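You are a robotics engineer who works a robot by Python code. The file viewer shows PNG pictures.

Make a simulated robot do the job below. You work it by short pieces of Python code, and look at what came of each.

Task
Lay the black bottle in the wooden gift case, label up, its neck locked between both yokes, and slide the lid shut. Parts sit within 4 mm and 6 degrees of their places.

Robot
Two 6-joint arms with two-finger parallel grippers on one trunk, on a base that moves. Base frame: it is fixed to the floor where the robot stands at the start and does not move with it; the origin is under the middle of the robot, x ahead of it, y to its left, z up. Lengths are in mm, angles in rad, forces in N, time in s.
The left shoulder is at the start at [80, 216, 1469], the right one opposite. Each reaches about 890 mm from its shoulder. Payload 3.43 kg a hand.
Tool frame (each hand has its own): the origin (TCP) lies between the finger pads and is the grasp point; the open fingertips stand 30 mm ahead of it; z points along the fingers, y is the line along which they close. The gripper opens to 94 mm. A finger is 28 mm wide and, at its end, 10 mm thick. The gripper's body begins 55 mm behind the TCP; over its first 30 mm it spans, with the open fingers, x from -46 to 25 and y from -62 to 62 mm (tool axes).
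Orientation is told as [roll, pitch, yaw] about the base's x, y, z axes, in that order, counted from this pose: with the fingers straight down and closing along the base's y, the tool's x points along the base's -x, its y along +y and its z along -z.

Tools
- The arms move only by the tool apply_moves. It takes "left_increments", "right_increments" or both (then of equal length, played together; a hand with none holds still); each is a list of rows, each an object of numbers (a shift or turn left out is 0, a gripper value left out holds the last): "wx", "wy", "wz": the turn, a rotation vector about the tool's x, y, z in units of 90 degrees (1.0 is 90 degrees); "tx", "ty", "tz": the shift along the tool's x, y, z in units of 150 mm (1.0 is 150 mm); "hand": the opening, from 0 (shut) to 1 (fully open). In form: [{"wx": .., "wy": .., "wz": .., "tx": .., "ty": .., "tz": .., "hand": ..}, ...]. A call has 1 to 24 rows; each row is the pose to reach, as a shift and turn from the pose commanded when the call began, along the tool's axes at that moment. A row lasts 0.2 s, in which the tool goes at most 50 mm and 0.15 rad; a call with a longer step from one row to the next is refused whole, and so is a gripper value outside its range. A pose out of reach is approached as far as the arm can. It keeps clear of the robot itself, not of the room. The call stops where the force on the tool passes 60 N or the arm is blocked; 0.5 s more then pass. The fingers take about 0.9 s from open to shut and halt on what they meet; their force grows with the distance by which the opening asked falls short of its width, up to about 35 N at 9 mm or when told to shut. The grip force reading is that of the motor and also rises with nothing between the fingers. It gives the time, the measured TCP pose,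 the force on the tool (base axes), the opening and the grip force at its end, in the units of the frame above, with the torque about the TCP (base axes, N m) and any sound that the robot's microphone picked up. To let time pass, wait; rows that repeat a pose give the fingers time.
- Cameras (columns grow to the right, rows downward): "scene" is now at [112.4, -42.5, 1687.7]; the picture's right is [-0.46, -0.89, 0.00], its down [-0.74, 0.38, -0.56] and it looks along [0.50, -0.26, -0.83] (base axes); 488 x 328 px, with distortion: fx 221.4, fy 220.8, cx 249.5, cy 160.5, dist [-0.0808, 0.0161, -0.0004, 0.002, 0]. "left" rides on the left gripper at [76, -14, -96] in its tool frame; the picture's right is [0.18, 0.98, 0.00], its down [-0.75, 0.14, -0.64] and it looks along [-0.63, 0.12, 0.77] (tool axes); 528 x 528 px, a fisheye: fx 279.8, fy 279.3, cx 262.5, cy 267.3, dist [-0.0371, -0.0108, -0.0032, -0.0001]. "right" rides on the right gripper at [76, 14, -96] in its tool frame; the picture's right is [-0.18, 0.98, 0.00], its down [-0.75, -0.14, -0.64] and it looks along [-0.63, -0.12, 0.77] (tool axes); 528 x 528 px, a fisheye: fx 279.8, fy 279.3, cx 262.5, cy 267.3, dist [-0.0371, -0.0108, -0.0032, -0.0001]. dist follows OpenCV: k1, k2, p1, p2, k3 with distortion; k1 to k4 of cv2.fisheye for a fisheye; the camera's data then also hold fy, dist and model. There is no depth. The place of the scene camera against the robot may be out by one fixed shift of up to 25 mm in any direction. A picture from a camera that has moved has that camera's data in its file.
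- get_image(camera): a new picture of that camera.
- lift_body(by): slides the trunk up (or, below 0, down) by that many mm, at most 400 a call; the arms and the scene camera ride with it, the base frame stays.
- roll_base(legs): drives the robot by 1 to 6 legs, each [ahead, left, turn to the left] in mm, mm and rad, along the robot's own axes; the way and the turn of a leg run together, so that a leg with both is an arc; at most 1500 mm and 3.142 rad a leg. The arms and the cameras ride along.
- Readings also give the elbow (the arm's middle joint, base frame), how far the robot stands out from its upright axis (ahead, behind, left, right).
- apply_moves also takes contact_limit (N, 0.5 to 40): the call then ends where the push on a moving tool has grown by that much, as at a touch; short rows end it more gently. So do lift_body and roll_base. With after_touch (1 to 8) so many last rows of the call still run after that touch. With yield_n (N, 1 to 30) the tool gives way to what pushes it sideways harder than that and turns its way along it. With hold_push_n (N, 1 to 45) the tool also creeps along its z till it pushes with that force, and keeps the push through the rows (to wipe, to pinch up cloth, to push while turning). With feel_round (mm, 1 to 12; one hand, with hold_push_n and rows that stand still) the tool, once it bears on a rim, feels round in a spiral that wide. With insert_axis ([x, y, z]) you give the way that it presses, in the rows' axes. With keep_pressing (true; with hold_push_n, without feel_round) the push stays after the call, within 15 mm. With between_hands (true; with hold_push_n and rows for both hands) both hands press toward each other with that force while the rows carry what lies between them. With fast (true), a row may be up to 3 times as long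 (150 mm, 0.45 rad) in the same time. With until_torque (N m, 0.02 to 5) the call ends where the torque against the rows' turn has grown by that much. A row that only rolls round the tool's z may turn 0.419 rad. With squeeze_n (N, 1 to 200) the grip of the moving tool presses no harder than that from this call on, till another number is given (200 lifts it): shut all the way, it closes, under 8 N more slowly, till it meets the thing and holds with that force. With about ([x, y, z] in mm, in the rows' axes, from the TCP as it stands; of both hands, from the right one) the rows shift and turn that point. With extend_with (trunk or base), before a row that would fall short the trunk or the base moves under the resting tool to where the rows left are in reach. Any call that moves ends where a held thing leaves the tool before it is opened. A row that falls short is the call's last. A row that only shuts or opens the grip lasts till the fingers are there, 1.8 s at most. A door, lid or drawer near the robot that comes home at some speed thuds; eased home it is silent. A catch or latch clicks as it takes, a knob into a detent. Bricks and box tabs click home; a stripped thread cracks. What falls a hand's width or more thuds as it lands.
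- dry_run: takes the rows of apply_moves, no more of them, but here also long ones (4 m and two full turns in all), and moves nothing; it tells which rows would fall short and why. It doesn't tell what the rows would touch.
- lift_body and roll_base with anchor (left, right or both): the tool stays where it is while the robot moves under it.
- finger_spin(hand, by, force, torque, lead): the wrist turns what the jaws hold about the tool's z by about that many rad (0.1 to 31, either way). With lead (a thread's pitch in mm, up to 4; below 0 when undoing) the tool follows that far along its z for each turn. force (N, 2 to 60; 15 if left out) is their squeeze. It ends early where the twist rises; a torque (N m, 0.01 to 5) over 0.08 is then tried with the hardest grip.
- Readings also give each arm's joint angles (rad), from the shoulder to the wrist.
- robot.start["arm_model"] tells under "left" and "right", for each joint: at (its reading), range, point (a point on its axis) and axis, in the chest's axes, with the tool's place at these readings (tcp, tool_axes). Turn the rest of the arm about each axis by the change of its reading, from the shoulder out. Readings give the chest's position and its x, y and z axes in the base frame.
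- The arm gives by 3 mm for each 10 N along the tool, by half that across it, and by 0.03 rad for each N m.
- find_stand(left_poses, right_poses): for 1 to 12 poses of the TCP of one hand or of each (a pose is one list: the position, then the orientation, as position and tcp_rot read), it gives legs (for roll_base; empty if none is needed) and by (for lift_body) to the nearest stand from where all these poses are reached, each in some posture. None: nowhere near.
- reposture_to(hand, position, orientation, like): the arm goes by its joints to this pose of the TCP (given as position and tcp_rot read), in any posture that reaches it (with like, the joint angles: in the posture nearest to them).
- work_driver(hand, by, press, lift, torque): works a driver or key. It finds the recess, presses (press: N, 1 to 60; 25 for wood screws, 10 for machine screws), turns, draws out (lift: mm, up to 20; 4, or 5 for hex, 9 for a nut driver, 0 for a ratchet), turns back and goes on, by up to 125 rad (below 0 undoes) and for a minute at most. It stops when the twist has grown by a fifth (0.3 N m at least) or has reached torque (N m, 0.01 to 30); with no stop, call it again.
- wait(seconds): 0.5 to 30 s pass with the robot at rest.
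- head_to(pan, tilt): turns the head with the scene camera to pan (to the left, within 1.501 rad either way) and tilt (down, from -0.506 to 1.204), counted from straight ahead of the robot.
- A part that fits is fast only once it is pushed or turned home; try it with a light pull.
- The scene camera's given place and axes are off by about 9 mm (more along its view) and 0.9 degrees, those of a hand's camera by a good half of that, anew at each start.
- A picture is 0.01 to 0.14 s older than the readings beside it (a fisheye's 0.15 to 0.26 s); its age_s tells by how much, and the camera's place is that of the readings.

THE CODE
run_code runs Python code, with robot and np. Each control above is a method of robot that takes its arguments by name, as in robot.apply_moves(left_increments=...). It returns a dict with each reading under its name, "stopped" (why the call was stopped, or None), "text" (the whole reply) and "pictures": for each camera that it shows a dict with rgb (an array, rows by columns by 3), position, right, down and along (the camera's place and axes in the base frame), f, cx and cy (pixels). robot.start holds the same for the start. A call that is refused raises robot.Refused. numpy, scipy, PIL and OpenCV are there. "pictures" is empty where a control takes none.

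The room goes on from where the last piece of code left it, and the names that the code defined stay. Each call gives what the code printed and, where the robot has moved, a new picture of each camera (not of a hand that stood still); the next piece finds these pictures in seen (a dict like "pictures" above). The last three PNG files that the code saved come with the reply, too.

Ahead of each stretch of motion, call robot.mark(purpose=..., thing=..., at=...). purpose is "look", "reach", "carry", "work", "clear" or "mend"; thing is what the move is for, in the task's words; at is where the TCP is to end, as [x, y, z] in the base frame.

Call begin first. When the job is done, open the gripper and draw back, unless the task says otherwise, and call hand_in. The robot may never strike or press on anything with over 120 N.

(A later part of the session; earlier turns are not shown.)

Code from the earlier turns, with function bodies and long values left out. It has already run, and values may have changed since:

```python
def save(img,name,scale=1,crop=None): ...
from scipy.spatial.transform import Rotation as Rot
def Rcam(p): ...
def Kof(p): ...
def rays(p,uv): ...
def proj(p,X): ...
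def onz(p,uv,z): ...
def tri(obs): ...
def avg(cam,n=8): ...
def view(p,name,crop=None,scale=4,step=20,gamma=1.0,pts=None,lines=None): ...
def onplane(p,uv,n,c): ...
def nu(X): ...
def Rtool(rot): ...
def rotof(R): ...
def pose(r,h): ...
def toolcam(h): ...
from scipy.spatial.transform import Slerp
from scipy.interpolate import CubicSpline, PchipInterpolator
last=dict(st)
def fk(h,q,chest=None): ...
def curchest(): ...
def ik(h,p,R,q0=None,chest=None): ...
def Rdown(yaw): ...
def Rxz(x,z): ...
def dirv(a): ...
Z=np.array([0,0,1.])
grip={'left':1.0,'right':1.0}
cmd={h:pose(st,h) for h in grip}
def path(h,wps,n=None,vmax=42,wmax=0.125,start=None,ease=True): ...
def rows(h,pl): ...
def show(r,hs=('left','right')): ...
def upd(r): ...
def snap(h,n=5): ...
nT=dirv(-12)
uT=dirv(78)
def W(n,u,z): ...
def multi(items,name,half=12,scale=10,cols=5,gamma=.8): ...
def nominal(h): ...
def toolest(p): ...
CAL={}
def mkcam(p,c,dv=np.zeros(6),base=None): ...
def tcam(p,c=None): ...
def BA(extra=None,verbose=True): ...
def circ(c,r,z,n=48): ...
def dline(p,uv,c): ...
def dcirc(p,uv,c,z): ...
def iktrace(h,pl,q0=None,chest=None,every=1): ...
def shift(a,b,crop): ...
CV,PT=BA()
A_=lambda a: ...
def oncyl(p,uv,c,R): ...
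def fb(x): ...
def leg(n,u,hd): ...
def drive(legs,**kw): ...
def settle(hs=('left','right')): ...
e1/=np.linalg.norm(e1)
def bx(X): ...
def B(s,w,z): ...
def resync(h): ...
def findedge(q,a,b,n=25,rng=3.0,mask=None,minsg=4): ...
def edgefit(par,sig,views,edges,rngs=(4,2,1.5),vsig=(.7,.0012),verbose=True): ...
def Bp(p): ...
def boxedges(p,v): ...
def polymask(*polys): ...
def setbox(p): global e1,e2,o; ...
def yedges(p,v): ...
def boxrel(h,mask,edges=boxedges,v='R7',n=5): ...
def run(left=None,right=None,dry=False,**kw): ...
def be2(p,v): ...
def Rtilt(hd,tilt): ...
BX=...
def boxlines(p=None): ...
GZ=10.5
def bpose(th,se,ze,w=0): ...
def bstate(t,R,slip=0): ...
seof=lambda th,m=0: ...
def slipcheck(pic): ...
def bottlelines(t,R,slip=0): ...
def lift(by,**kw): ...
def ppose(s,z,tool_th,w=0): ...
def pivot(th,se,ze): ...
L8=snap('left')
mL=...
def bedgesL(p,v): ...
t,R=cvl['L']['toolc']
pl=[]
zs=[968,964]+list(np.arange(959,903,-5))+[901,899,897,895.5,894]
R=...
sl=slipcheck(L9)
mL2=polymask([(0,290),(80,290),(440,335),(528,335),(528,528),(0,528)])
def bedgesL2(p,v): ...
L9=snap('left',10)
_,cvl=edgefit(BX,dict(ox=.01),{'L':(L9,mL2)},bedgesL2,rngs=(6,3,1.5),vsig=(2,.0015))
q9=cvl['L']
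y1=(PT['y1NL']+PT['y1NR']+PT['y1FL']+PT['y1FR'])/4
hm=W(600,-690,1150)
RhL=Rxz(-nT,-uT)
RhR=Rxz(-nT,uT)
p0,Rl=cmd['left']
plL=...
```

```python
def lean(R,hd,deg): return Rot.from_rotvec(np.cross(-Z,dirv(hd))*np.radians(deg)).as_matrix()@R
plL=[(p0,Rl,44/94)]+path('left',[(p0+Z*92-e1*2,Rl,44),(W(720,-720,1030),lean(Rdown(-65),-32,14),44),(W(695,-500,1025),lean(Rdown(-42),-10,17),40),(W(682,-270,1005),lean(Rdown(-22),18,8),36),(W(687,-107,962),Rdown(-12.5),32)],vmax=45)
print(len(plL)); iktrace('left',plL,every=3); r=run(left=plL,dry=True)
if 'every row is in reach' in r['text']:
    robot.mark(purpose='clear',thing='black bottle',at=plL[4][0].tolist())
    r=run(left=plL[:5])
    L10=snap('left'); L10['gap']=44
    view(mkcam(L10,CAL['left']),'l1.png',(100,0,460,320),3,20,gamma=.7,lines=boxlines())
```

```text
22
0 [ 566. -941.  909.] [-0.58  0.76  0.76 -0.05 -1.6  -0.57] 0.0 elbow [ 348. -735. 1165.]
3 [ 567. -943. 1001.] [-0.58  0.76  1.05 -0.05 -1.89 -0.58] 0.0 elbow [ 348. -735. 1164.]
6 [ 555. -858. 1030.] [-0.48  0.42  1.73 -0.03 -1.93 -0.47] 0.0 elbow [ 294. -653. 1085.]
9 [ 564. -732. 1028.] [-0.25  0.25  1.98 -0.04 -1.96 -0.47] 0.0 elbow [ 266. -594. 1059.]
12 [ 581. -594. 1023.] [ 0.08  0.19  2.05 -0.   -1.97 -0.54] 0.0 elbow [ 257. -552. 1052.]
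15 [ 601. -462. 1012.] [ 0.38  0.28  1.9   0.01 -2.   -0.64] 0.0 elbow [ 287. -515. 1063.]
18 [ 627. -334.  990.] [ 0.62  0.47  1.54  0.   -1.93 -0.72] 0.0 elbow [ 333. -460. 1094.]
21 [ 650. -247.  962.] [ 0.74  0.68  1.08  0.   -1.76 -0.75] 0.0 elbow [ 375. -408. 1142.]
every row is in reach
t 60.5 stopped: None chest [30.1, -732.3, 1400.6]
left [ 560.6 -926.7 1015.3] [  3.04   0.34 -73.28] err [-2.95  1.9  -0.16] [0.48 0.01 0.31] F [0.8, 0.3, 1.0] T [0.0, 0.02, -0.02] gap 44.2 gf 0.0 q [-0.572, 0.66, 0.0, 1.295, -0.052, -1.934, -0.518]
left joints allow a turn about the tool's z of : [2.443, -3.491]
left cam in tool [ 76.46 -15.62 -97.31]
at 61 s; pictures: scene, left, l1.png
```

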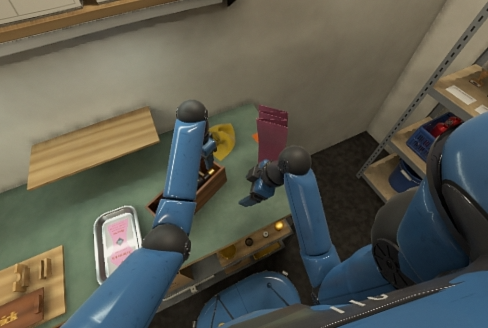

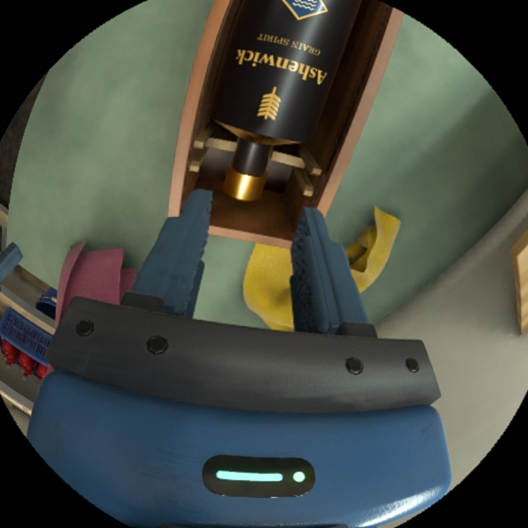

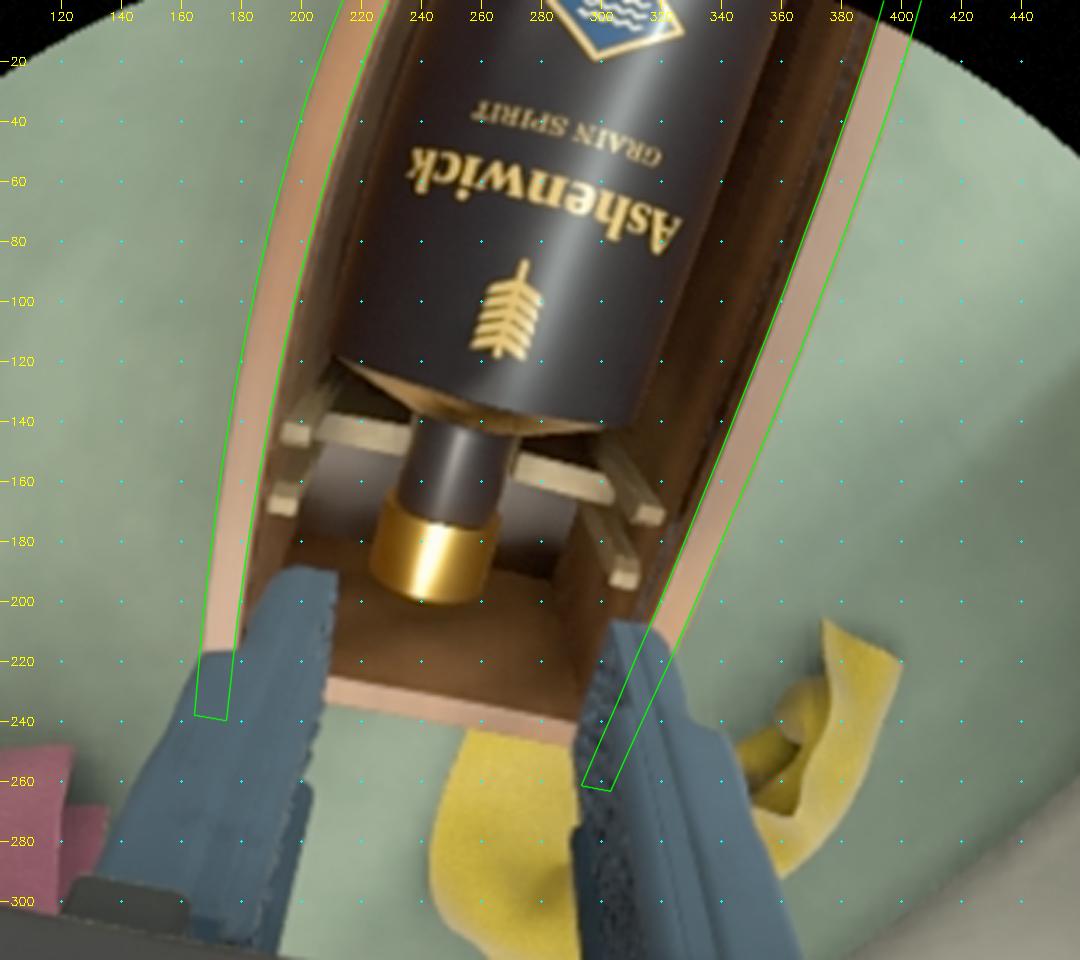

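```python
mL3=polymask([(0,290),(130,285),(160,210),(190,183),(215,185),(215,215),(300,225),(300,202),(325,205),(345,240),(440,335),(528,335),(528,528),(0,528)])
def bedgesL3(p,v):
    B=Bp(p); E=bedgesL2(p,v); E['ei']=(B(p['t'],-20,p['ze']),B(p['t'],35,p['ze'])); return E
_,cvl=edgefit(BX,dict(ox=.01),{'L':(L10,None)},bedgesL3,rngs=(3,1.5),vsig=(2,.0015)); q=cvl['L']
print('label line',bx(onz(q,[(274.7,86.5),(265.3,118.5),(298.3,20)],936.4)))
print('cap top/bot',bx(onz(q,[(243,200.5),(247,175)],912.7)),'shoulder',bx(onz(q,[(262,136)],936.4)))
print('yoke',bx(onz(q,[(206,137.5),(236.5,141.5),(205,146),(235,150),(272.5,151),(270.5,159.5)],898)))
robot.mark(purpose='reach',thing='upper yoke',at=W(687,-107,915).tolist())
r=run(left=plL[5:]+[plL[-1]]*2)
L11=snap('left'); L11['gap']=last['left_finger_gap']
view(mkcam(L11,CAL['left']),'l1.png',(110,50,350,290),4,10,pts=np.array(list(PT.values())))
```

```text
L.no:34/-0.3/0.2 L.ni:34/0.2/0.1 L.fo:31/-0.2/0.3 L.fi:33/0.1/0.1 L.ei:18/-0.0/0.2
{'ox': (569.91, 0.01)}
dv [[-0.25, -1.26, 0.46]]
label line [[111.53  -3.43 936.4 ]
 [ 89.48  -3.08 936.4 ]
 [161.34  -3.05 936.4 ]]
cap top/bot [[ 17.61   0.19 912.7 ]
 [ 39.66  -2.02 912.7 ]] shoulder [[ 77.6  -1.9 936.4]]
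yoke [[ 58.6  -39.27 898.  ]
 [ 60.1  -15.51 898.  ]
 [ 51.46 -38.64 898.  ]
 [ 52.9  -14.98 898.  ]
 [ 59.13  13.48 898.  ]
 [ 51.72  13.98 898.  ]]
t 65.2 stopped: None chest [30.3, -732.5, 1400.6]
left [ 645.8 -246.6  967.8] [  0.52  -0.11 -12.49] err [-3.94  0.9   5.8 ] [ 0.48 -0.22  0.01] F [0.2, 0.7, 0.2] T [0.01, 0.01, 0.01] gap 31.3 gf 0.0 q [0.74, 0.668, 0.0, 1.126, -0.005, -1.787, -0.75]
left_mean force : [-0.03, -0.11, -0.18]
right_mean force : [0.31, 0.0, -0.19]
left joints allow a turn about the tool's z of : [2.269, -3.665]
left cam in tool [ 76.81 -14.05 -95.58]
at 65 s; pictures: scene, left, l1.png
```

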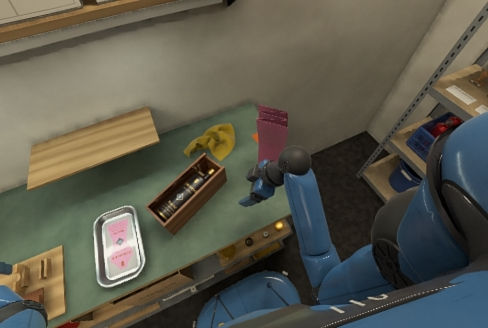

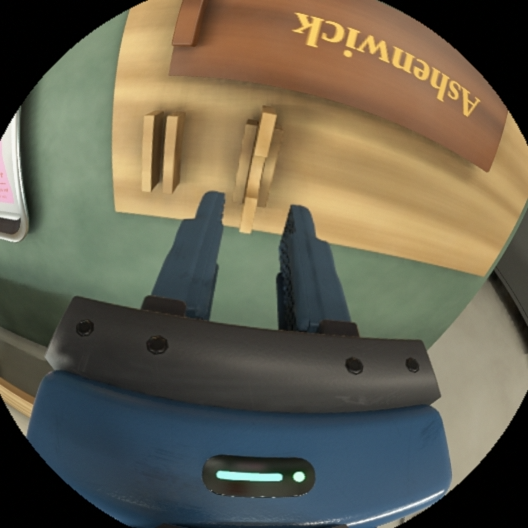

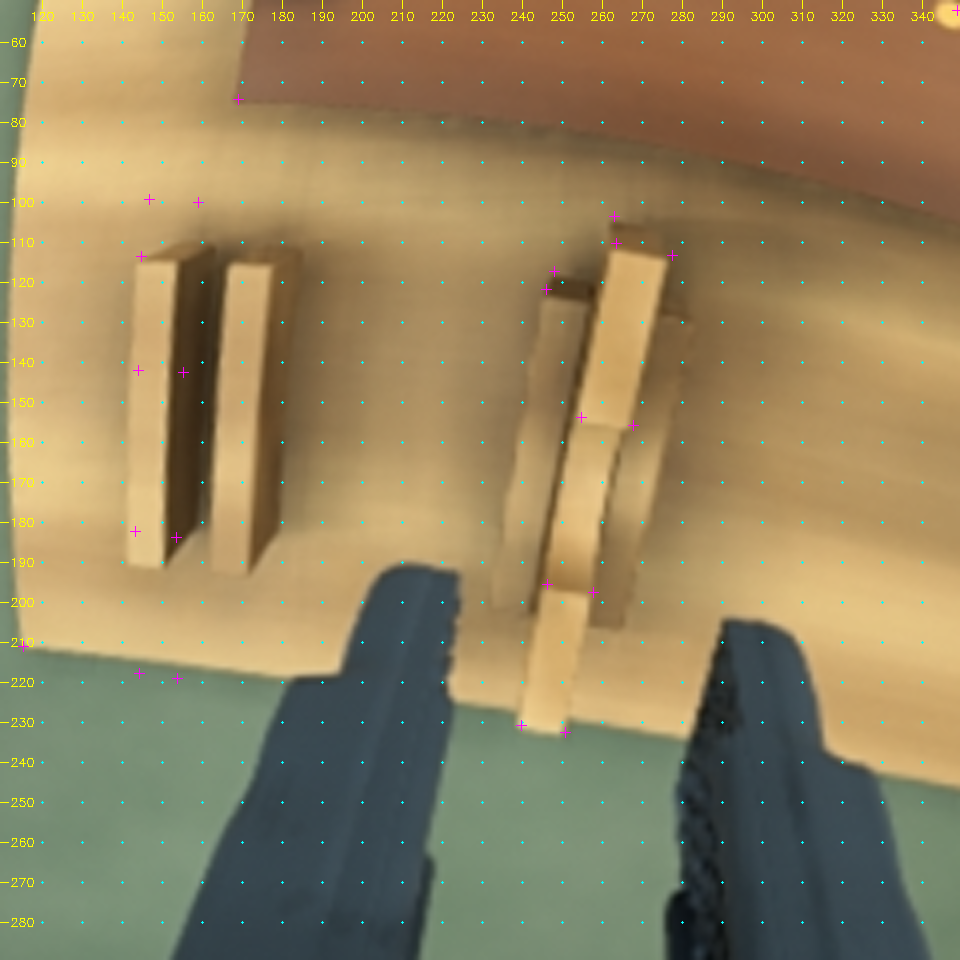

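```python
q=mkcam(L11,CAL['left']); cmd['left']=toolest(L11)
Y=nu(onz(q,[(261.7,111.7),(276.2,114),(238.6,232),(250.4,233.3)],900)); print(Y); yc=Y.mean(0)
ya=-12+np.degrees(np.arctan2(Y[2:,1].mean()-Y[:2,1].mean(),Y[2:,0].mean()-Y[:2,0].mean())); print(yc,ya,nu(cmd['left'][0]))
pg=W(yc[0]+15,yc[1]-.2,914.5); Rg=Rdown(ya)
robot.mark(purpose='reach',thing='upper yoke',at=pg.tolist())
r=run(left=path('left',[(pg,Rg,22)],n=5)+[(pg,Rg,0.0)],squeeze_n=25)
L12=snap('left'); L12['gap']=last['left_finger_gap']
view(mkcam(L12,CAL['left']),'l1.png',(110,50,350,290),4,10,pts=np.array(list(PT.values())))
```

```text
[[ 630.87 -111.6   900.  ]
 [ 630.71 -103.33  900.  ]
 [ 715.28 -112.37  900.  ]
 [ 714.94 -104.14  900.  ]]
[ 672.95 -107.86  900.  ] -12.536046522772187 [[ 682.49 -106.93  967.55]]
t 67.6 stopped: None chest [30.4, -732.2, 1400.6]
left [ 652.6 -247.2  914.3] [ -0.06  -0.11 -12.49] err [ 2.15  1.53 -0.2 ] [-0.08 -0.1   0.05] F [0.9, 1.2, 0.6] T [0.06, -0.02, -0.01] gap 7.3 gf 27.0 q [0.731, 0.684, 0.0, 0.934, 0.002, -1.616, -0.742]
left joints allow a turn about the tool's z of : [2.269, -3.665]
left cam in tool [ 75.62 -17.1  -97.13]
at 68 s; pictures: scene, left, l1.png
```

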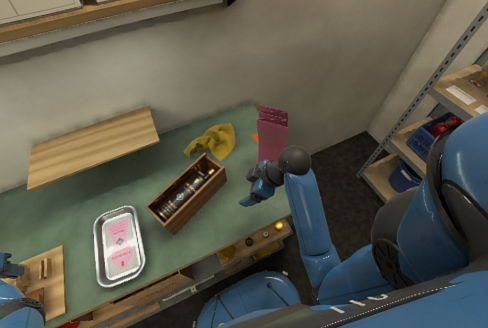

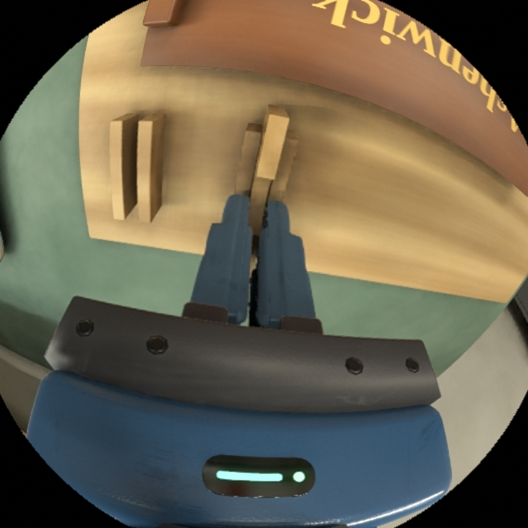

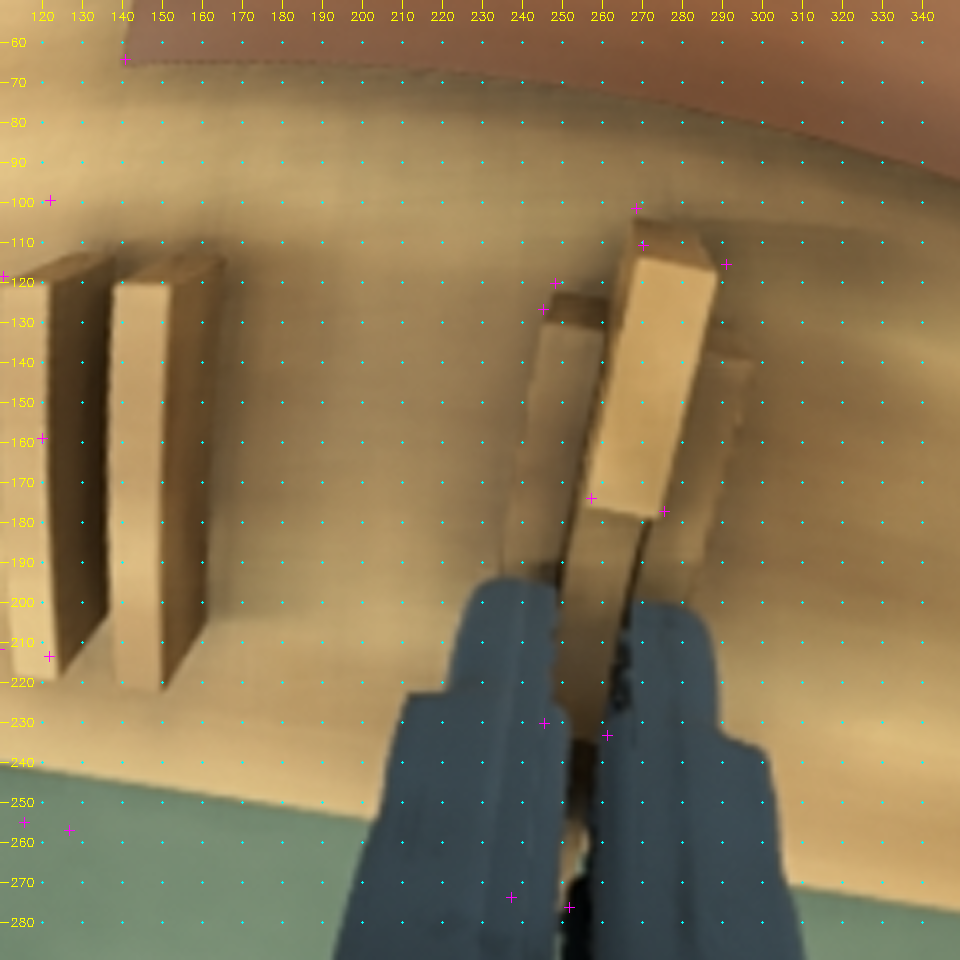

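```python
tq=tcam(L12); tq['fixed']=True
YL,_=edgefit(dict(x=58.5,y=0,z=14.5,h=3.92,horn=27.7),dict(x=3,y=1,z=1,h=.1,horn=.3),{'t':(tq,None)},yedges)
hm=W(590,-660,1120)
pL=hm+uT*34.5; pR=hm-uT*38+nT*(56.8-YL['x'])
def mid(Ra,Rb,f): return Slerp([0,1],Rot.from_matrix([Ra,Rb]))(f).as_matrix()
plL=path('left',[(pg+Z*42,Rg),(W(670,-200,1010),mid(Rg,RhL,.2)),(W(625,-440,1075),mid(Rg,RhL,.62)),(pL,RhL)],vmax=42)
plR=path('right',[(pR-uT*45,RhR,30)],n=len(plL))
print(len(plL)); iktrace('left',plL,every=2); iktrace('right',plR,every=4); r=run(left=plL,right=plR,dry=True)
```

```text
t.end:4/-0.1/0.0 t.l:13/0.1/0.4 t.r:13/-0.0/0.2 t.n:4/0.0/0.1
{'x': (58.69, 0.18), 'y': (0.07, 0.09), 'z': (14.98, 0.94), 'h': (3.94, 0.05), 'horn': (27.46, 0.26)}
dv [[0.0, 0.0, 0.0]]
17
0 [ 650. -249.  930.] [ 0.73  0.68  0.99 -0.   -1.67 -0.74] 0.0 elbow [ 374. -409. 1141.]
2 [ 642. -269.  982.] [ 0.74  0.68  1.14  0.09 -1.9  -0.73] 0.0 elbow [ 374. -406. 1143.]
4 [ 609. -346. 1014.] [ 0.72  0.55  1.38  0.33 -2.01 -0.58] 40.3 elbow [ 345. -430. 1110.]
6 [ 580. -415. 1038.] [ 0.69  0.37  1.63  0.63 -2.01 -0.35] 73.0 elbow [ 299. -461. 1076.]
8 [ 550. -487. 1057.] [ 0.64  0.23  1.81  0.93 -2.01 -0.08] 78.9 elbow [ 260. -488. 1056.]
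10 [ 521. -559. 1075.] [ 0.56  0.14  1.91  1.19 -2.01  0.16] 62.7 elbow [ 236. -508. 1047.]
12 [ 492. -628. 1093.] [ 0.45  0.1   1.95  1.42 -2.01  0.34] 28.0 elbow [ 223. -520. 1044.]
14 [ 463. -697. 1111.] [ 0.32  0.04  1.96  1.58 -1.92  0.41] 0.0 elbow [ 203. -532. 1040.]
16 [ 447. -734. 1120.] [ 0.22 -0.02  1.97  1.65 -1.78  0.39] 0.0 elbow [ 181. -537. 1037.]
0 [ 376. -976. 1023.] [ 0.14 -0.18  2.39  0.49 -1.9  -0.76] 0.0 elbow [  38. -950. 1038.]
4 [ 387. -944. 1047.] [ 0.17 -0.07  2.29  0.81 -2.01 -0.4 ] 4.5 elbow [  74. -964. 1037.]
8 [ 399. -910. 1073.] [ 0.17 -0.    2.17  1.14 -1.99 -0.04] 0.0 elbow [  97. -973. 1038.]
12 [ 411. -876. 1100.] [ 0.13 -0.01  2.06  1.42 -1.83  0.23] 0.0 elbow [  94. -970. 1038.]
16 [ 421. -849. 1120.] [ 0.07 -0.05  2.    1.6  -1.64  0.38] 0.0 elbow [  81. -965. 1037.]
left hand would fall short: row 4, 5, 6, 7, 8, 9, 10, 11, 12, 13, 14, 15, 16, 17 (row 4: joint 5 at its end (1 is at the shoulder); short by 15.0 mm and 0.035 rad; another posture of the arm reaches the last pose; with extend_with the robot looks for a place from which the rows are in reach)
right hand would fall short: row 5, 6, 7, 8 (row 5: joint 5 at its end (1 is at the shoulder); short by 12.0 mm and 0.105 rad; another posture of the arm reaches the last pose; with extend_with the robot looks for a place from which the rows are in reach)
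at 68 s; pictures: scene
```

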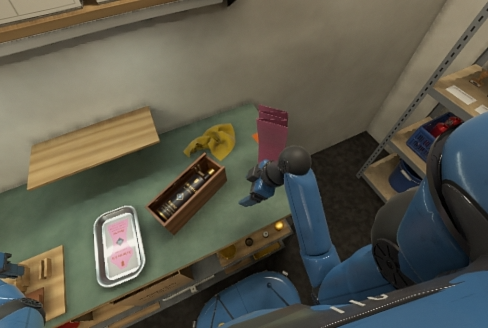

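```python
def jpath(h,wps,n=None,vmax=42,wmax=.125,seeds=None,q0=None,chest=None,start=None):
    p0,Rs=start if start is not None else cmd[h]
    q,e=ik(h,p0,Rs,q0,chest); Q=[q]; Gs=[grip[h]]
    for i,w in enumerate(wps):
        q,e=ik(h,np.array(w[0],float),w[1],seeds[i] if seeds and seeds[i] is not None else q,chest)
        if e>.5: print('IK miss',i,e,q)
        Q.append(q); Gs.append(Gs[-1] if len(w)<3 or w[2] is None else w[2]/94.)
    Q=np.array(Q); s=np.r_[0,np.cumsum(np.maximum(np.linalg.norm(np.diff(Q,axis=0),axis=1),1e-3))]
    sp=PchipInterpolator(s,Q); ss=np.linspace(0,s[-1],200); F=[fk(h,sp(x),chest) for x in ss]
    d=np.r_[0,np.cumsum([max(np.linalg.norm(b[0]-a[0])/vmax,Rot.from_matrix(a[1].T@b[1]).magnitude()/wmax) for a,b in zip(F[:-1],F[1:])])]
    if n is None: n=int(np.ceil(d[-1]))+2
    w=np.ones(n); w[0]=w[-1]=.35; w[1]=w[-2]=.75
    xs=np.interp(np.cumsum(w)/w.sum()*d[-1],d,ss); out=[]
    for x in xs:
        p,R,_=fk(h,sp(x),chest); out.append((p,Rot.from_matrix(R).as_matrix(),float(np.interp(x,s,Gs))))
    out[-1]=(np.array(wps[-1][0],float),wps[-1][1],Gs[-1]); return out
plL=jpath('left',[(pg+Z*20,Rg),(pg+Z*40,Rg),(pL,RhL)],seeds=[None,None,[0,0,0,2,1.5,-1.5,0]])
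plR=jpath('right',[(pR-uT*45,RhR,30)],n=len(plL),seeds=[[0,0,0,2,1.5,-1.5,0]])
print(len(plL))
for a,b in zip(plL,plR): print(nu(a[0])[0].round(0),'yoke corners',nu([a[0]+a[1]@[58,0,55],a[0]+a[1]@[-26,0,55]]).round(0).tolist(),'R',nu(b[0])[0].round(0))
r=run(left=plL,right=plR,dry=True)
```

```text
22
[ 688. -108.  929.] yoke corners [[630.0, -108.0, 874.0], [714.0, -108.0, 874.0]] R [ 571. -876. 1021.]
[ 689. -107.  958.] yoke corners [[632.0, -106.0, 903.0], [716.0, -107.0, 903.0]] R [ 573. -867. 1021.]
[ 706. -102.  994.] yoke corners [[653.0, -98.0, 934.0], [737.0, -99.0, 942.0]] R [ 576. -855. 1023.]
[ 725. -115. 1027.] yoke corners [[680.0, -109.0, 961.0], [762.0, -110.0, 979.0]] R [ 578. -844. 1025.]
[ 743. -143. 1049.] yoke corners [[706.0, -139.0, 978.0], [785.0, -140.0, 1005.0]] R [ 579. -833. 1027.]
[ 756. -178. 1061.] yoke corners [[726.0, -178.0, 988.0], [802.0, -179.0, 1022.0]] R [ 581. -823. 1030.]
[ 765. -217. 1069.] yoke corners [[740.0, -222.0, 993.0], [814.0, -221.0, 1033.0]] R [ 582. -813. 1034.]
[ 770. -256. 1074.] yoke corners [[749.0, -267.0, 997.0], [821.0, -265.0, 1041.0]] R [ 583. -804. 1038.]
[ 771. -297. 1077.] yoke corners [[752.0, -314.0, 1001.0], [823.0, -310.0, 1047.0]] R [ 583. -796. 1043.]
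[ 769. -337. 1079.] yoke corners [[750.0, -362.0, 1005.0], [820.0, -355.0, 1052.0]] R [ 584. -788. 1048.]
[ 762. -376. 1080.] yoke corners [[743.0, -409.0, 1010.0], [813.0, -399.0, 1056.0]] R [ 584. -781. 1053.]
[ 752. -414. 1082.] yoke corners [[731.0, -453.0, 1016.0], [802.0, -442.0, 1060.0]] R [ 584. -775. 1059.]
[ 740. -449. 1084.] yoke corners [[716.0, -494.0, 1023.0], [788.0, -481.0, 1065.0]] R [ 584. -769. 1065.]
[ 725. -481. 1087.] yoke corners [[697.0, -532.0, 1032.0], [771.0, -517.0, 1070.0]] R [ 585. -763. 1071.]
[ 708. -510. 1090.] yoke corners [[676.0, -565.0, 1041.0], [752.0, -550.0, 1075.0]] R [ 585. -759. 1077.]
[ 690. -536. 1094.] yoke corners [[654.0, -594.0, 1052.0], [731.0, -580.0, 1081.0]] R [ 585. -754. 1084.]
[ 671. -560. 1098.] yoke corners [[630.0, -619.0, 1064.0], [710.0, -606.0, 1088.0]] R [ 586. -751. 1091.]
[ 652. -580. 1103.] yoke corners [[606.0, -640.0, 1077.0], [687.0, -629.0, 1095.0]] R [ 586. -748. 1098.]
[ 632. -598. 1108.] yoke corners [[582.0, -657.0, 1090.0], [664.0, -649.0, 1103.0]] R [ 587. -746. 1105.]
[ 612. -612. 1114.] yoke corners [[558.0, -670.0, 1104.0], [641.0, -665.0, 1111.0]] R [ 587. -744. 1112.]
[ 597. -622. 1118.] yoke corners [[540.0, -678.0, 1115.0], [624.0, -676.0, 1117.0]] R [ 588. -743. 1117.]
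[ 590. -625. 1120.] yoke corners [[532.0, -680.0, 1120.0], [616.0, -680.0, 1120.0]] R [ 588. -743. 1120.]
every row is in reach
at 68 s; pictures: scene
```

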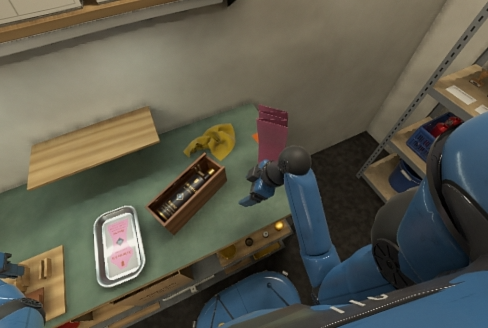

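```python
plL=jpath('left',[(pg+Z*20,Rg),(pg+Z*40,Rg),(W(690,-365,1045),plL[10][1]),(pL,RhL)],seeds=[None,None,None,[0,0,0,2,1.5,-1.5,0]])
plR=jpath('right',[(pR-uT*45,RhR,30)],n=len(plL),seeds=[[0,0,0,2,1.5,-1.5,0]])
print(nu([a[0] for a in plL]).round(0).tolist())
plL+= [plL[-1]]; plR+=[plR[-1]]
r=run(left=plL,right=plR,dry=True)
if 'every row is in reach' in r['text']:
    robot.mark(purpose='carry',thing='upper yoke',at=pL.tolist())
    r=run(left=plL,right=plR)
    L13=snap('left'); L13['gap']=7.3; R15=snap('right'); R15['gap']=last['right_finger_gap']
    def ylines(t,R,Y,H=40):
        c=[t+R@[Y['x']-a,Y['y']+b,Y['z']+d] for a,b,d in [(0,-4,0),(0,4,0),(0,4,H),(0,-4,H),(0,-4,0)]]
        f=[t+R@[Y['x']-a,Y['y']+b,Y['z']+H] for a,b in [(0,-4),(84.5,-4),(84.5,4),(0,4)]]
        return [c,f]
    view(mkcam(R15,CAL['right']),'r1.png',(160,40,380,280),4,10,gamma=.7,lines=ylines(*toolest(L13),YL))
```

```text
[[688.0, -108.0, 929.0], [689.0, -107.0, 959.0], [703.0, -109.0, 994.0], [712.0, -133.0, 1014.0], [715.0, -168.0, 1026.0], [715.0, -207.0, 1033.0], [711.0, -248.0, 1038.0], [705.0, -288.0, 1042.0], [697.0, -327.0, 1045.0], [690.0, -363.0, 1045.0], [685.0, -395.0, 1045.0], [678.0, -427.0, 1047.0], [671.0, -458.0, 1051.0], [662.0, -488.0, 1057.0], [652.0, -517.0, 1065.0], [641.0, -543.0, 1074.0], [629.0, -567.0, 1084.0], [617.0, -588.0, 1095.0], [604.0, -607.0, 1106.0], [595.0, -620.0, 1116.0], [590.0, -625.0, 1120.0]]
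every row is in reach
t 72.3 stopped: None chest [30.4, -732.5, 1400.6]
left [ 449.9 -733.1 1123. ] [-89.84   0.11 -11.97] err [2.84 1.4  3.  ] [0.18 0.08 0.03] F [0.0, 0.4, 0.6] T [0.0, -0.01, -0.02] gap 7.3 gf 26.7 q [0.223, -0.012, 0.0, 1.972, 1.655, -1.78, 0.4]
right [ 420.5 -850.4 1118.8] [ 89.5   -0.06 -11.75] err [-0.28 -1.36 -1.2 ] [-0.5   0.05  0.25] F [-0.7, 1.2, 0.0] T [0.0, -0.01, 0.0] gap 30.0 gf 0.1 q [0.073, -0.047, 0.0, 2.0, 1.592, -1.646, 0.38]
left joints allow a turn about the tool's z of : [3.316, -2.618]
right joints allow a turn about the tool's z of : [2.618, -3.316]
left cam in tool [ 75.82 -13.58 -96.62]
right cam in tool [ 76.71  14.12 -97.79]
at 72 s; pictures: scene, right, left, r1.png
```

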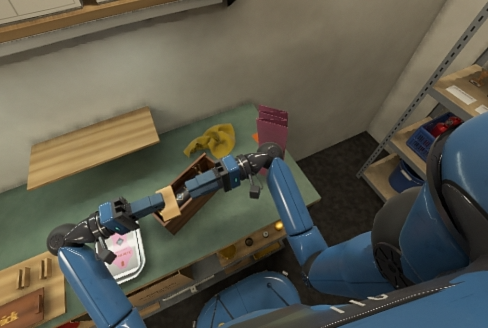

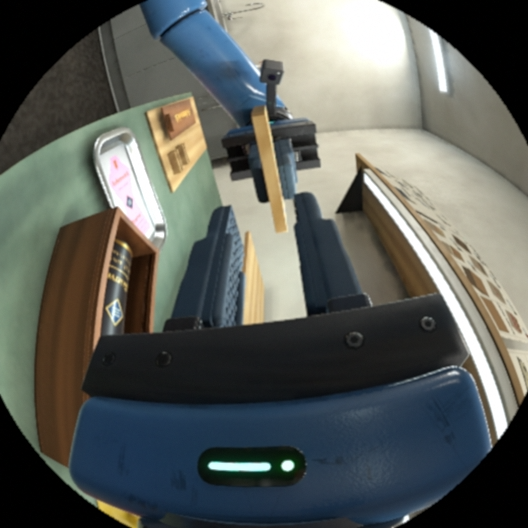

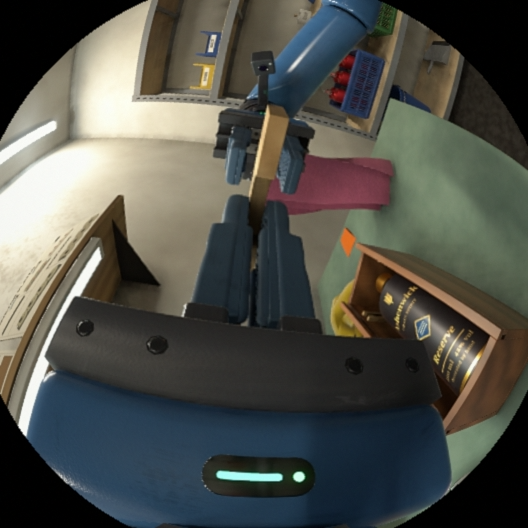

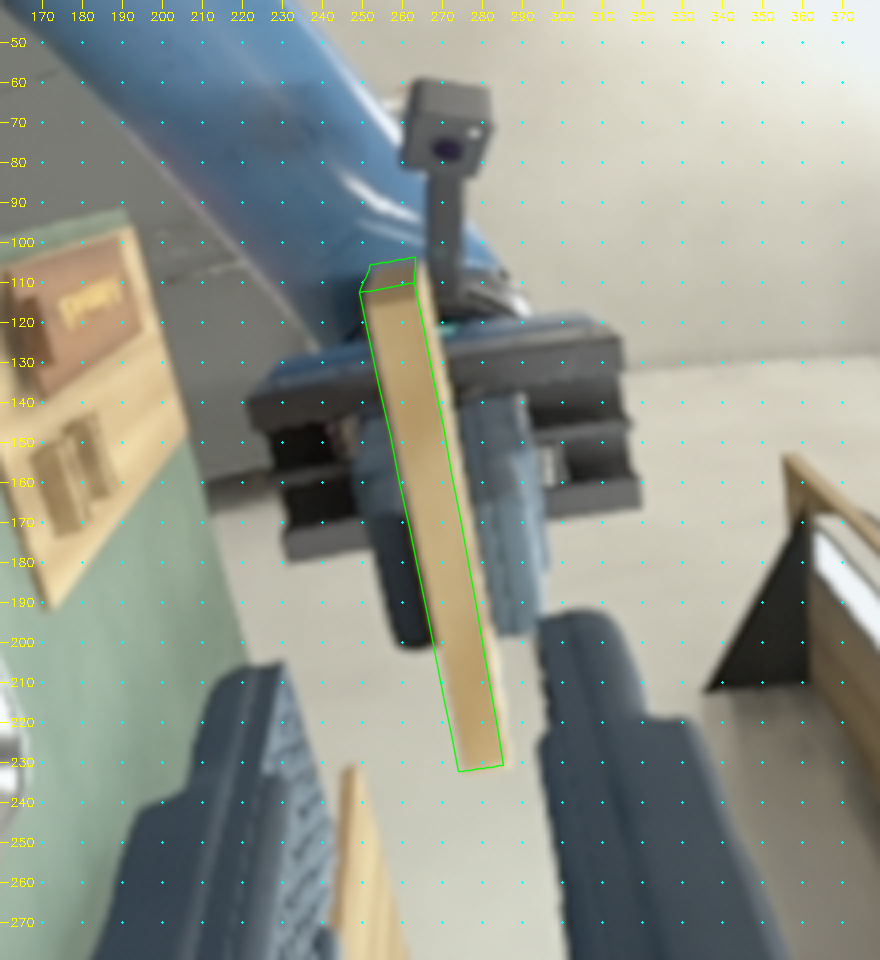

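```python
tL,RL_=toolest(L13); tR,RR_=toolest(R15)
pn=RR_.T@(tL+RL_@[YL['x'],YL['y'],YL['z']+40]-tR); Rrel=RR_.T@RL_@np.diag([1,-1,-1.]); print('by readings',pn,np.degrees(Rot.from_matrix(Rrel).as_rotvec()))
def y2edges(p,v):
    Rr=Rot.from_rotvec(np.radians([p['rx'],p['ry'],p['rz']])).as_matrix()
    f=lambda x,y,z:np.array([p['x'],p['y'],p['z']])+Rr@[x,y,z]; h=3.93
    E={'end':(f(0,-h+1,0),f(0,h-1,0)),'l':(f(-2,-h,0),f(-p['vis'],-h,0)),'r':(f(-2,h,0),f(-p['vis'],h,0))}
    if p['vis']>80: E['far']=(f(-84.5,-h+1,0),f(-84.5,h-1,0))
    return E
tq=tcam(R15); tq['fixed']=True
rv=np.degrees(Rot.from_matrix(Rrel).as_rotvec())
Y2,_=edgefit(dict(x=pn[0],y=pn[1],z=pn[2],rx=rv[0],ry=rv[1],rz=rv[2],vis=82),dict(x=3,y=3,z=1.5,rz=.3),{'t':(tq,None)},y2edges,rngs=(3,1.5))
Rr=Rot.from_rotvec(np.radians([Y2['rx'],Y2['ry'],Y2['rz']])).as_matrix()
dt=np.array([Y2['x'],Y2['y'],Y2['z']])-Rr@[56.8,-0.2,17.5]; print(dt)
pc,Rc_=cmd['right']; pT=pc+Rc_@dt; RT=Rc_@Rr
robot.mark(purpose='reach',thing='upper yoke',at=pT.tolist())
r=run(right=path('right',[(pT-RT[:,2]*20,RT,24),(pT,RT,20)],n=5))
R16=snap('right'); R16['gap']=last['right_finger_gap']; tq=tcam(R16); tq['fixed']=True
Y3,_=edgefit(dict(x=56.8,y=0,z=17.5,rx=0,ry=0,rz=0,vis=82),dict(x=3,y=3,z=1.5,rz=.3),{'t':(tq,None)},y2edges,rngs=(5,3,1.5))
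view(tq,'r1.png',(180,80,340,300),4,10,gamma=.7,lines=[list(e) for e in y2edges(Y3,'t').values()])
```

```text
by readings [53.53  4.42 67.28] [-0.66 -0.3   0.19]
t.end:2/0.3/0.7 t.l:29/0.0/0.1 t.r:13/-0.2/0.9 t.far:4/-0.1/0.4
{'x': (53.93, 0.48), 'y': (5.09, 0.12), 'z': (66.83, 0.83), 'rz': (0.17, 0.12)}
dv [[0.0, 0.0, 0.0]]
[-2.78  4.91 49.03]
t 73.9 stopped: None chest [30.2, -732.5, 1400.6]
right [ 432.1 -801.1 1121.5] [ 90.58  -0.11 -12.09] err [-1.6   0.55 -3.41] [-0.13 -0.27  0.21] F [0.1, 0.4, 0.1] T [-0.01, -0.01, -0.02] gap 20.0 gf 0.1 q [-0.08, -0.045, 0.0, 1.997, 1.55, -1.491, 0.379]
right joints allow a turn about the tool's z of : [2.618, -3.316]
right cam in tool [ 75.62  14.74 -96.44]
t.end:4/-0.1/0.3 t.l:34/-0.0/0.1 t.r:37/0.0/0.2 t.far:4/0.1/0.1
{'x': (55.2, 0.16), 'y': (-0.05, 0.06), 'z': (16.48, 0.29), 'rz': (-0.0, 0.07)}
dv [[0.0, 0.0, 0.0]]
at 74 s; pictures: scene, right, r1.png
```

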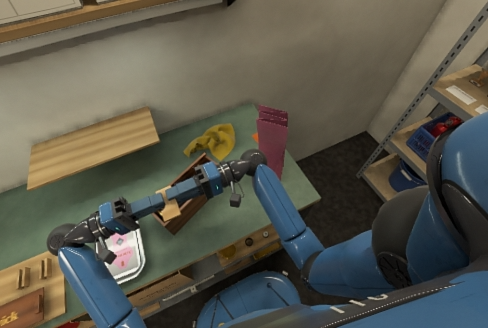

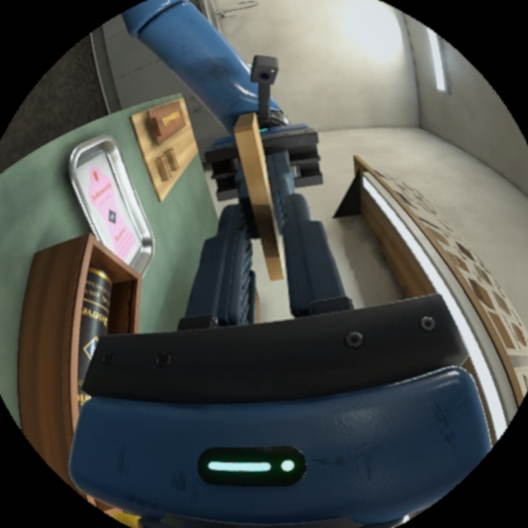

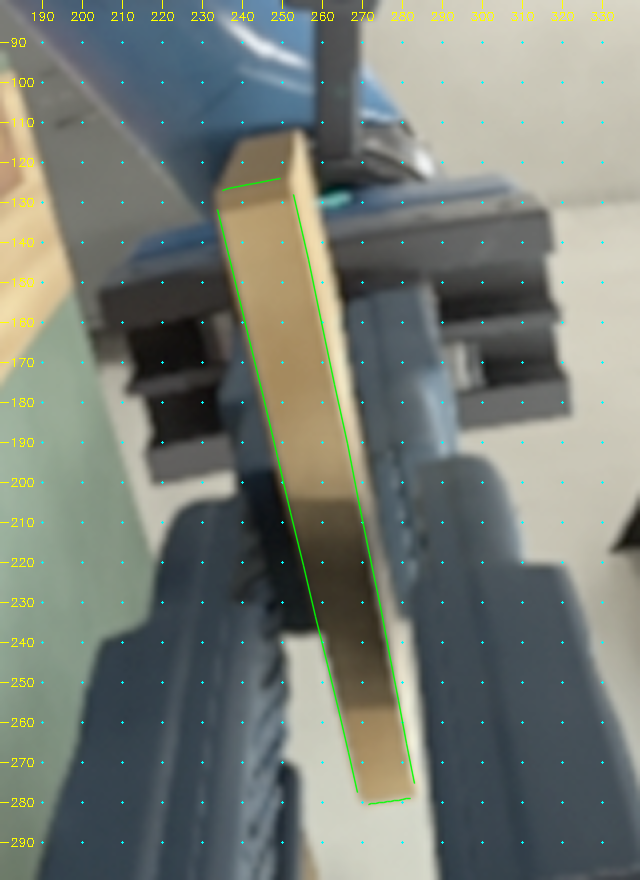

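```python
r=run(right=[(pT,RT,0.0)],squeeze_n=25); show(r,('left',))
print(nu(PT['lFL']),nu(PT['lNL']))
# lid hover pose for the left hand: fingers across the lid's width, camera toward its leading end
Rlid=Rxz(uT,-Z); ph=W(568.5,4,950)
pl0=cmd['left'][0]; grip['left']=24/94
plL=[(pl0,RhL,24/94)]+jpath('left',[(pl0+uT*30,RhL,30),(W(600,-350,1010),lean(Rxz(uT,-Z),-30,28),70),(ph,Rlid,94)],seeds=[None,[.3,.2,0,1.9,.4,-1.9,-1.4],[1,.7,0,1,0,-1.7,-2.5]],vmax=46,wmax=.14)
grip['left']=0.0
print(len(plL)); iktrace('left',plL,every=2); print(nu([a[0] for a in plL]).round(0).tolist())
```

```text
t 75.5 stopped: None chest [30.3, -732.4, 1400.6]
right [ 432.5 -801.  1121.6] [ 90.64  -0.06 -11.97] err [-1.2   0.65 -3.31] [-0.06 -0.22  0.32] F [-0.5, 0.0, 1.1] T [0.04, -0.02, -0.01] gap 7.0 gf 25.7 q [-0.08, -0.045, 0.0, 1.995, 1.552, -1.491, 0.379]
left_mean force : [0.39, -0.17, -0.8]
right_mean force : [-0.35, -0.05, 0.44]
right joints allow a turn about the tool's z of : [2.618, -3.316]
t 75.5 stopped: None chest [30.3, -732.4, 1400.6]
left [ 450.  -733.1 1122.5] [-89.73   0.11 -11.97] err [2.94 1.4  2.5 ] [0.29 0.06 0.02] F [-0.2, 0.1, -1.9] T [0.06, -0.02, 0.0] gap 7.3 gf 26.8 q [0.223, -0.012, 0.0, 1.972, 1.653, -1.78, 0.398]
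left_mean force : [0.39, -0.17, -0.8]
right_mean force : [-0.35, -0.05, 0.44]
right joints allow a turn about the tool's z of : [2.618, -3.316]
[[615.    92.66 878.92]] [[523.87  91.87 880.19]]
31
0 [ 447. -734. 1120.] [ 0.22 -0.02  1.97  1.65 -1.78  0.39] 0.0 elbow [ 181. -537. 1037.]
2 [ 461. -692. 1118.] [ 0.35 -0.    1.95  1.67 -1.86  0.36] 0.0 elbow [ 188. -533. 1038.]
4 [ 476. -670. 1104.] [ 0.42 -0.01  1.98  1.56 -1.86  0.14] 0.0 elbow [ 186. -531. 1038.]
6 [ 486. -656. 1089.] [ 0.45 -0.01  2.02  1.43 -1.86 -0.1 ] 0.0 elbow [ 184. -530. 1038.]
8 [ 495. -642. 1074.] [ 0.47 -0.02  2.05  1.3  -1.86 -0.35] 0.0 elbow [ 182. -530. 1038.]
10 [ 502. -627. 1060.] [ 0.49 -0.02  2.08  1.17 -1.86 -0.6 ] 0.0 elbow [ 181. -530. 1038.]
12 [ 509. -608. 1048.] [ 0.5  -0.03  2.12  1.04 -1.86 -0.85] 0.0 elbow [ 179. -530. 1037.]
14 [ 514. -586. 1037.] [ 0.51 -0.03  2.15  0.91 -1.86 -1.1 ] 0.0 elbow [ 178. -530. 1037.]
16 [ 518. -560. 1028.] [ 0.53 -0.03  2.18  0.77 -1.86 -1.36] 0.0 elbow [ 176. -530. 1037.]
18 [ 520. -529. 1020.] [ 0.55 -0.04  2.2   0.62 -1.86 -1.62] 0.0 elbow [ 175. -530. 1037.]
20 [ 517. -488. 1013.] [ 0.59 -0.04  2.23  0.47 -1.86 -1.9 ] 0.0 elbow [ 173. -530. 1037.]
22 [ 521. -415.  995.] [ 0.68  0.01  2.14  0.29 -1.85 -2.17] 0.0 elbow [ 190. -519. 1039.]
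24 [ 548. -334.  970.] [ 0.77  0.17  1.89  0.19 -1.81 -2.34] 0.0 elbow [ 235. -486. 1050.]
26 [ 568. -249.  952.] [ 0.86  0.36  1.58  0.11 -1.77 -2.46] 0.0 elbow [ 282. -440. 1074.]
28 [ 569. -161.  947.] [ 0.96  0.58  1.21  0.04 -1.73 -2.55] 0.0 elbow [ 321. -381. 1118.]
30 [ 557. -114.  950.] [ 1.02  0.71  0.98 -0.   -1.7  -2.59] 0.0 elbow [ 336. -346. 1151.]
[[590.0, -625.0, 1120.0], [590.0, -610.0, 1120.0], [595.0, -582.0, 1118.0], [601.0, -566.0, 1111.0], [605.0, -557.0, 1104.0], [609.0, -549.0, 1096.0], [612.0, -541.0, 1089.0], [615.0, -533.0, 1081.0], [617.0, -526.0, 1074.0], [620.0, -517.0, 1067.0], [622.0, -509.0, 1060.0], [623.0, -499.0, 1054.0], [624.0, -489.0, 1048.0], [625.0, -478.0, 1042.0], [625.0, -466.0, 1037.0], [625.0, -454.0, 1032.0], [623.0, -440.0, 1028.0], [621.0, -426.0, 1024.0], [618.0, -409.0, 1020.0], [614.0, -391.0, 1017.0], [607.0, -370.0, 1013.0], [597.0, -339.0, 1008.0], [596.0, -297.0, 995.0], [601.0, -255.0, 982.0], [605.0, -213.0, 970.0], [608.0, -170.0, 960.0], [607.0, -126.0, 952.0], [602.0, -82.0, 948.0], [590.0, -40.0, 947.0], [576.0, -9.0, 948.0], [568.0, 4.0, 950.0]]
at 76 s; pictures: scene, right
```

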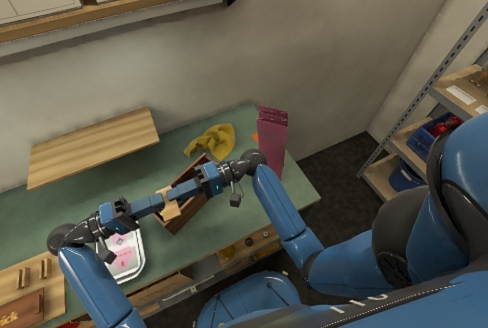

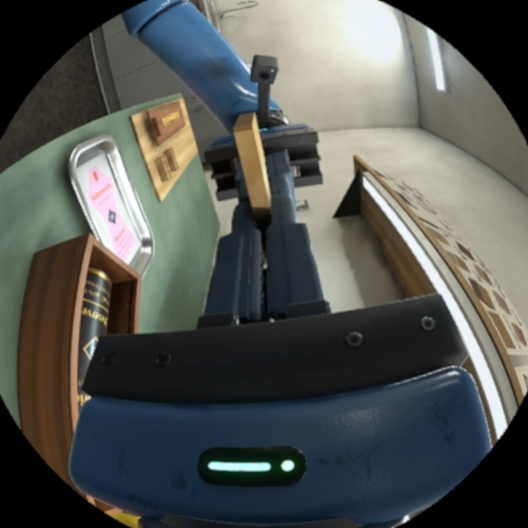

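```python
resync('right'); resync('left')
pl0,Rl0=cmd['left']; grip['left']=24/94
plL=[(pl0,Rl0,24/94)]+jpath('left',[(pl0+uT*30,Rl0,30),(W(600,-350,1010),lean(Rxz(uT,-Z),-30,28),70)],seeds=[None,[.3,.2,0,1.9,.4,-1.9,-1.4]],vmax=46,wmax=.14,n=23)
grip['left']=0.0
Ry=Rdown(BX['yaw']); pr0,Rr0=cmd['right']
plR=[(pr0,Rr0,0.0)]*2+jpath('right',[(B(55.4,13.6,1035),lean(Ry,5,3)),(B(55.4,13.6,1018),Ry)],seeds=[[-.3,.5,0,1.5,0,-1.9,-.1],None],n=19); plR+=[plR[-1]]*2
iktrace('right',plR,every=2); print([bx([a[0]+a[1]@[56,0,57],a[0]+a[1]@[-29,0,57]])[:,2].min().round(0) for a in plR])
r=run(left=plL,right=plR,dry=True)
```

```text
right cam in tool [ 75.81  14.66 -96.37]
left cam in tool [ 75.99 -13.59 -96.5 ]
IK miss 0 14.826197775849183 [-0.3   0.49  0.    1.63 -0.   -2.01 -0.12]
IK miss 1 12.768801770667372 [-0.3   0.5   0.    1.55  0.   -2.01 -0.12]
0 [ 433. -801. 1122.] [-0.08 -0.05  1.99  1.55 -1.49  0.38] 0.0 elbow [  84. -962. 1037.]
2 [ 434. -800. 1118.] [-0.08 -0.04  1.99  1.52 -1.5   0.37] 0.0 elbow [  86. -963. 1037.]
4 [ 443. -797. 1098.] [-0.11 -0.    1.99  1.37 -1.55  0.32] 0.0 elbow [  99. -963. 1038.]
6 [ 455. -799. 1076.] [-0.13  0.04  1.99  1.2  -1.61  0.26] 0.0 elbow [ 114. -964. 1040.]
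8 [ 469. -807. 1056.] [-0.16  0.08  1.98  1.02 -1.67  0.21] 0.0 elbow [ 130. -963. 1043.]
10 [ 485. -821. 1040.] [-0.18  0.13  1.97  0.83 -1.73  0.15] 0.0 elbow [ 148. -962. 1046.]
12 [ 502. -840. 1029.] [-0.21  0.18  1.95  0.63 -1.8   0.08] 0.0 elbow [ 167. -960. 1051.]
14 [ 520. -863. 1023.] [-0.24  0.25  1.91  0.43 -1.86  0.02] 0.0 elbow [ 188. -956. 1058.]
16 [ 539. -888. 1024.] [-0.27  0.32  1.86  0.22 -1.93 -0.05] 0.0 elbow [ 213. -951. 1069.]
18 [ 565. -911. 1029.] [-0.3   0.44  1.71  0.02 -2.   -0.11] 0.0 elbow [ 250. -943. 1088.]
20 [ 571. -913. 1018.] [-0.3   0.5   1.55  0.   -2.01 -0.12] 12.8 elbow [ 270. -941. 1101.]
22 [ 571. -913. 1018.] [-0.3   0.5   1.55  0.   -2.01 -0.12] 12.8 elbow [ 270. -941. 1101.]
[np.float64(1122.0), np.float64(1122.0), np.float64(1116.0), np.float64(1101.0), np.float64(1082.0), np.float64(1063.0), np.float64(1045.0), np.float64(1028.0), np.float64(1012.0), np.float64(998.0), np.float64(985.0), np.float64(974.0), np.float64(966.0), np.float64(959.0), np.float64(956.0), np.float64(954.0), np.float64(955.0), np.float64(959.0), np.float64(964.0), np.float64(959.0), np.float64(961.0), np.float64(961.0), np.float64(961.0)]
Traceback (most recent call last):
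  File "code56", line 9, in <module>
    r=run(left=plL,right=plR,dry=True)
  File "code37", line 8, in run
    r=robot.dry_run(**a); print(r['text']); return r
Refused: give rows for one hand, or as many for the one as for the other
at 76 s; pictures: none, as the robot has not moved
```

```python
robot.mark(purpose='carry',thing='upper yoke',at=B(55.4,13.6,954).tolist())
r=lift(42)
resync('right'); resync('left')
pl0,Rl0=cmd['left']; grip['left']=24/94
plL=[(pl0,Rl0,24/94)]+jpath('left',[(pl0+uT*30,Rl0,30),(W(600,-350,1020),lean(Rxz(uT,-Z),-30,24),70)],seeds=[None,[.3,.2,0,1.9,.4,-1.9,-1.4]],vmax=46,wmax=.14,n=23)
grip['left']=0.0
pr0,Rr0=cmd['right']
plR=[(pr0,Rr0,0.0)]*3+jpath('right',[(W(670,-745,1090),mid(Rr0,Ry,.55)),(B(55.4,13.6,1030),lean(Ry,5,1)),(B(55.4,13.6,1018),Ry)],seeds=[None,[-.3,.5,0,1.5,0,-1.9,-.1],None],n=19); plR+=[plR[-1]]*2
iktrace('right',plR,every=2); print([int(bx([a[0]+a[1]@[56,0,57],a[0]+a[1]@[-29,0,57]])[:,2].min()) for a in plR])
r=run(left=plL,right=plR,dry=True)
```

```text
t 76.7 stopped: None chest [29.9, -733.1, 1440.4]
left [ 451.3 -731.6 1164.7] [-89.55   0.06 -11.92] err [1.25 1.25 2.66] [ 0.13 -0.15  0.06] F [0.7, -0.6, -2.5] T [0.13, -0.03, 0.01] gap 7.3 gf 26.4 q [0.225, -0.01, 0.0, 1.972, 1.651, -1.782, 0.4]
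right [ 434.1 -801.2 1161.6] [ 90.64  -0.06 -11.97] err [ 1.57 -0.01 -0.05] [ 0.01 -0.09 -0.03] F [-1.0, 0.6, 2.2] T [0.04, -0.02, 0.04] gap 7.0 gf 26.1 q [-0.082, -0.045, 0.0, 1.995, 1.552, -1.489, 0.379]
right cam in tool [ 77.89  16.45 -95.67]
left cam in tool [ 77.69 -12.68 -95.52]
0 [ 433. -801. 1163.] [-0.08 -0.04  1.99  1.55 -1.49  0.38] 0.0 elbow [  84. -963. 1077.]
2 [ 433. -801. 1163.] [-0.08 -0.04  1.99  1.55 -1.49  0.38] 0.0 elbow [  84. -963. 1077.]
4 [ 436. -801. 1155.] [-0.08 -0.    1.99  1.48 -1.57  0.38] 0.0 elbow [  99. -965. 1078.]
6 [ 444. -808. 1138.] [-0.09  0.07  1.97  1.34 -1.71  0.36] 0.0 elbow [ 126. -968. 1082.]
8 [ 455. -822. 1120.] [-0.09  0.15  1.94  1.19 -1.84  0.34] 0.0 elbow [ 153. -971. 1088.]
10 [ 473. -843. 1104.] [-0.1   0.22  1.9   1.01 -1.95  0.3 ] 0.0 elbow [ 179. -973. 1096.]
12 [ 501. -869. 1090.] [-0.11  0.3   1.84  0.8  -2.    0.25] 0.0 elbow [ 205. -974. 1105.]
14 [ 531. -888. 1079.] [-0.15  0.36  1.79  0.57 -2.    0.16] 0.0 elbow [ 226. -970. 1115.]
16 [ 553. -900. 1071.] [-0.2   0.41  1.73  0.35 -2.    0.06] 0.0 elbow [ 243. -962. 1123.]
18 [ 570. -909. 1062.] [-0.26  0.46  1.65  0.13 -1.99 -0.05] 0.0 elbow [ 257. -950. 1132.]
20 [ 571. -913. 1030.] [-0.3   0.49  1.51 -0.   -1.98 -0.12] 0.0 elbow [ 265. -942. 1138.]
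22 [ 571. -913. 1018.] [-0.3   0.49  1.47  0.   -1.96 -0.12] 0.0 elbow [ 265. -942. 1138.]
23 [ 571. -913. 1018.] [-0.3   0.49  1.47  0.   -1.96 -0.12] 0.0 elbow [ 265. -942. 1138.]
[1163, 1163, 1163, 1158, 1148, 1133, 1118, 1103, 1089, 1076, 1063, 1052, 1041, 1031, 1022, 1015, 1009, 1004, 998, 989, 971, 961, 961, 961]
every row is in reach
at 77 s; pictures: scene, right, left
```

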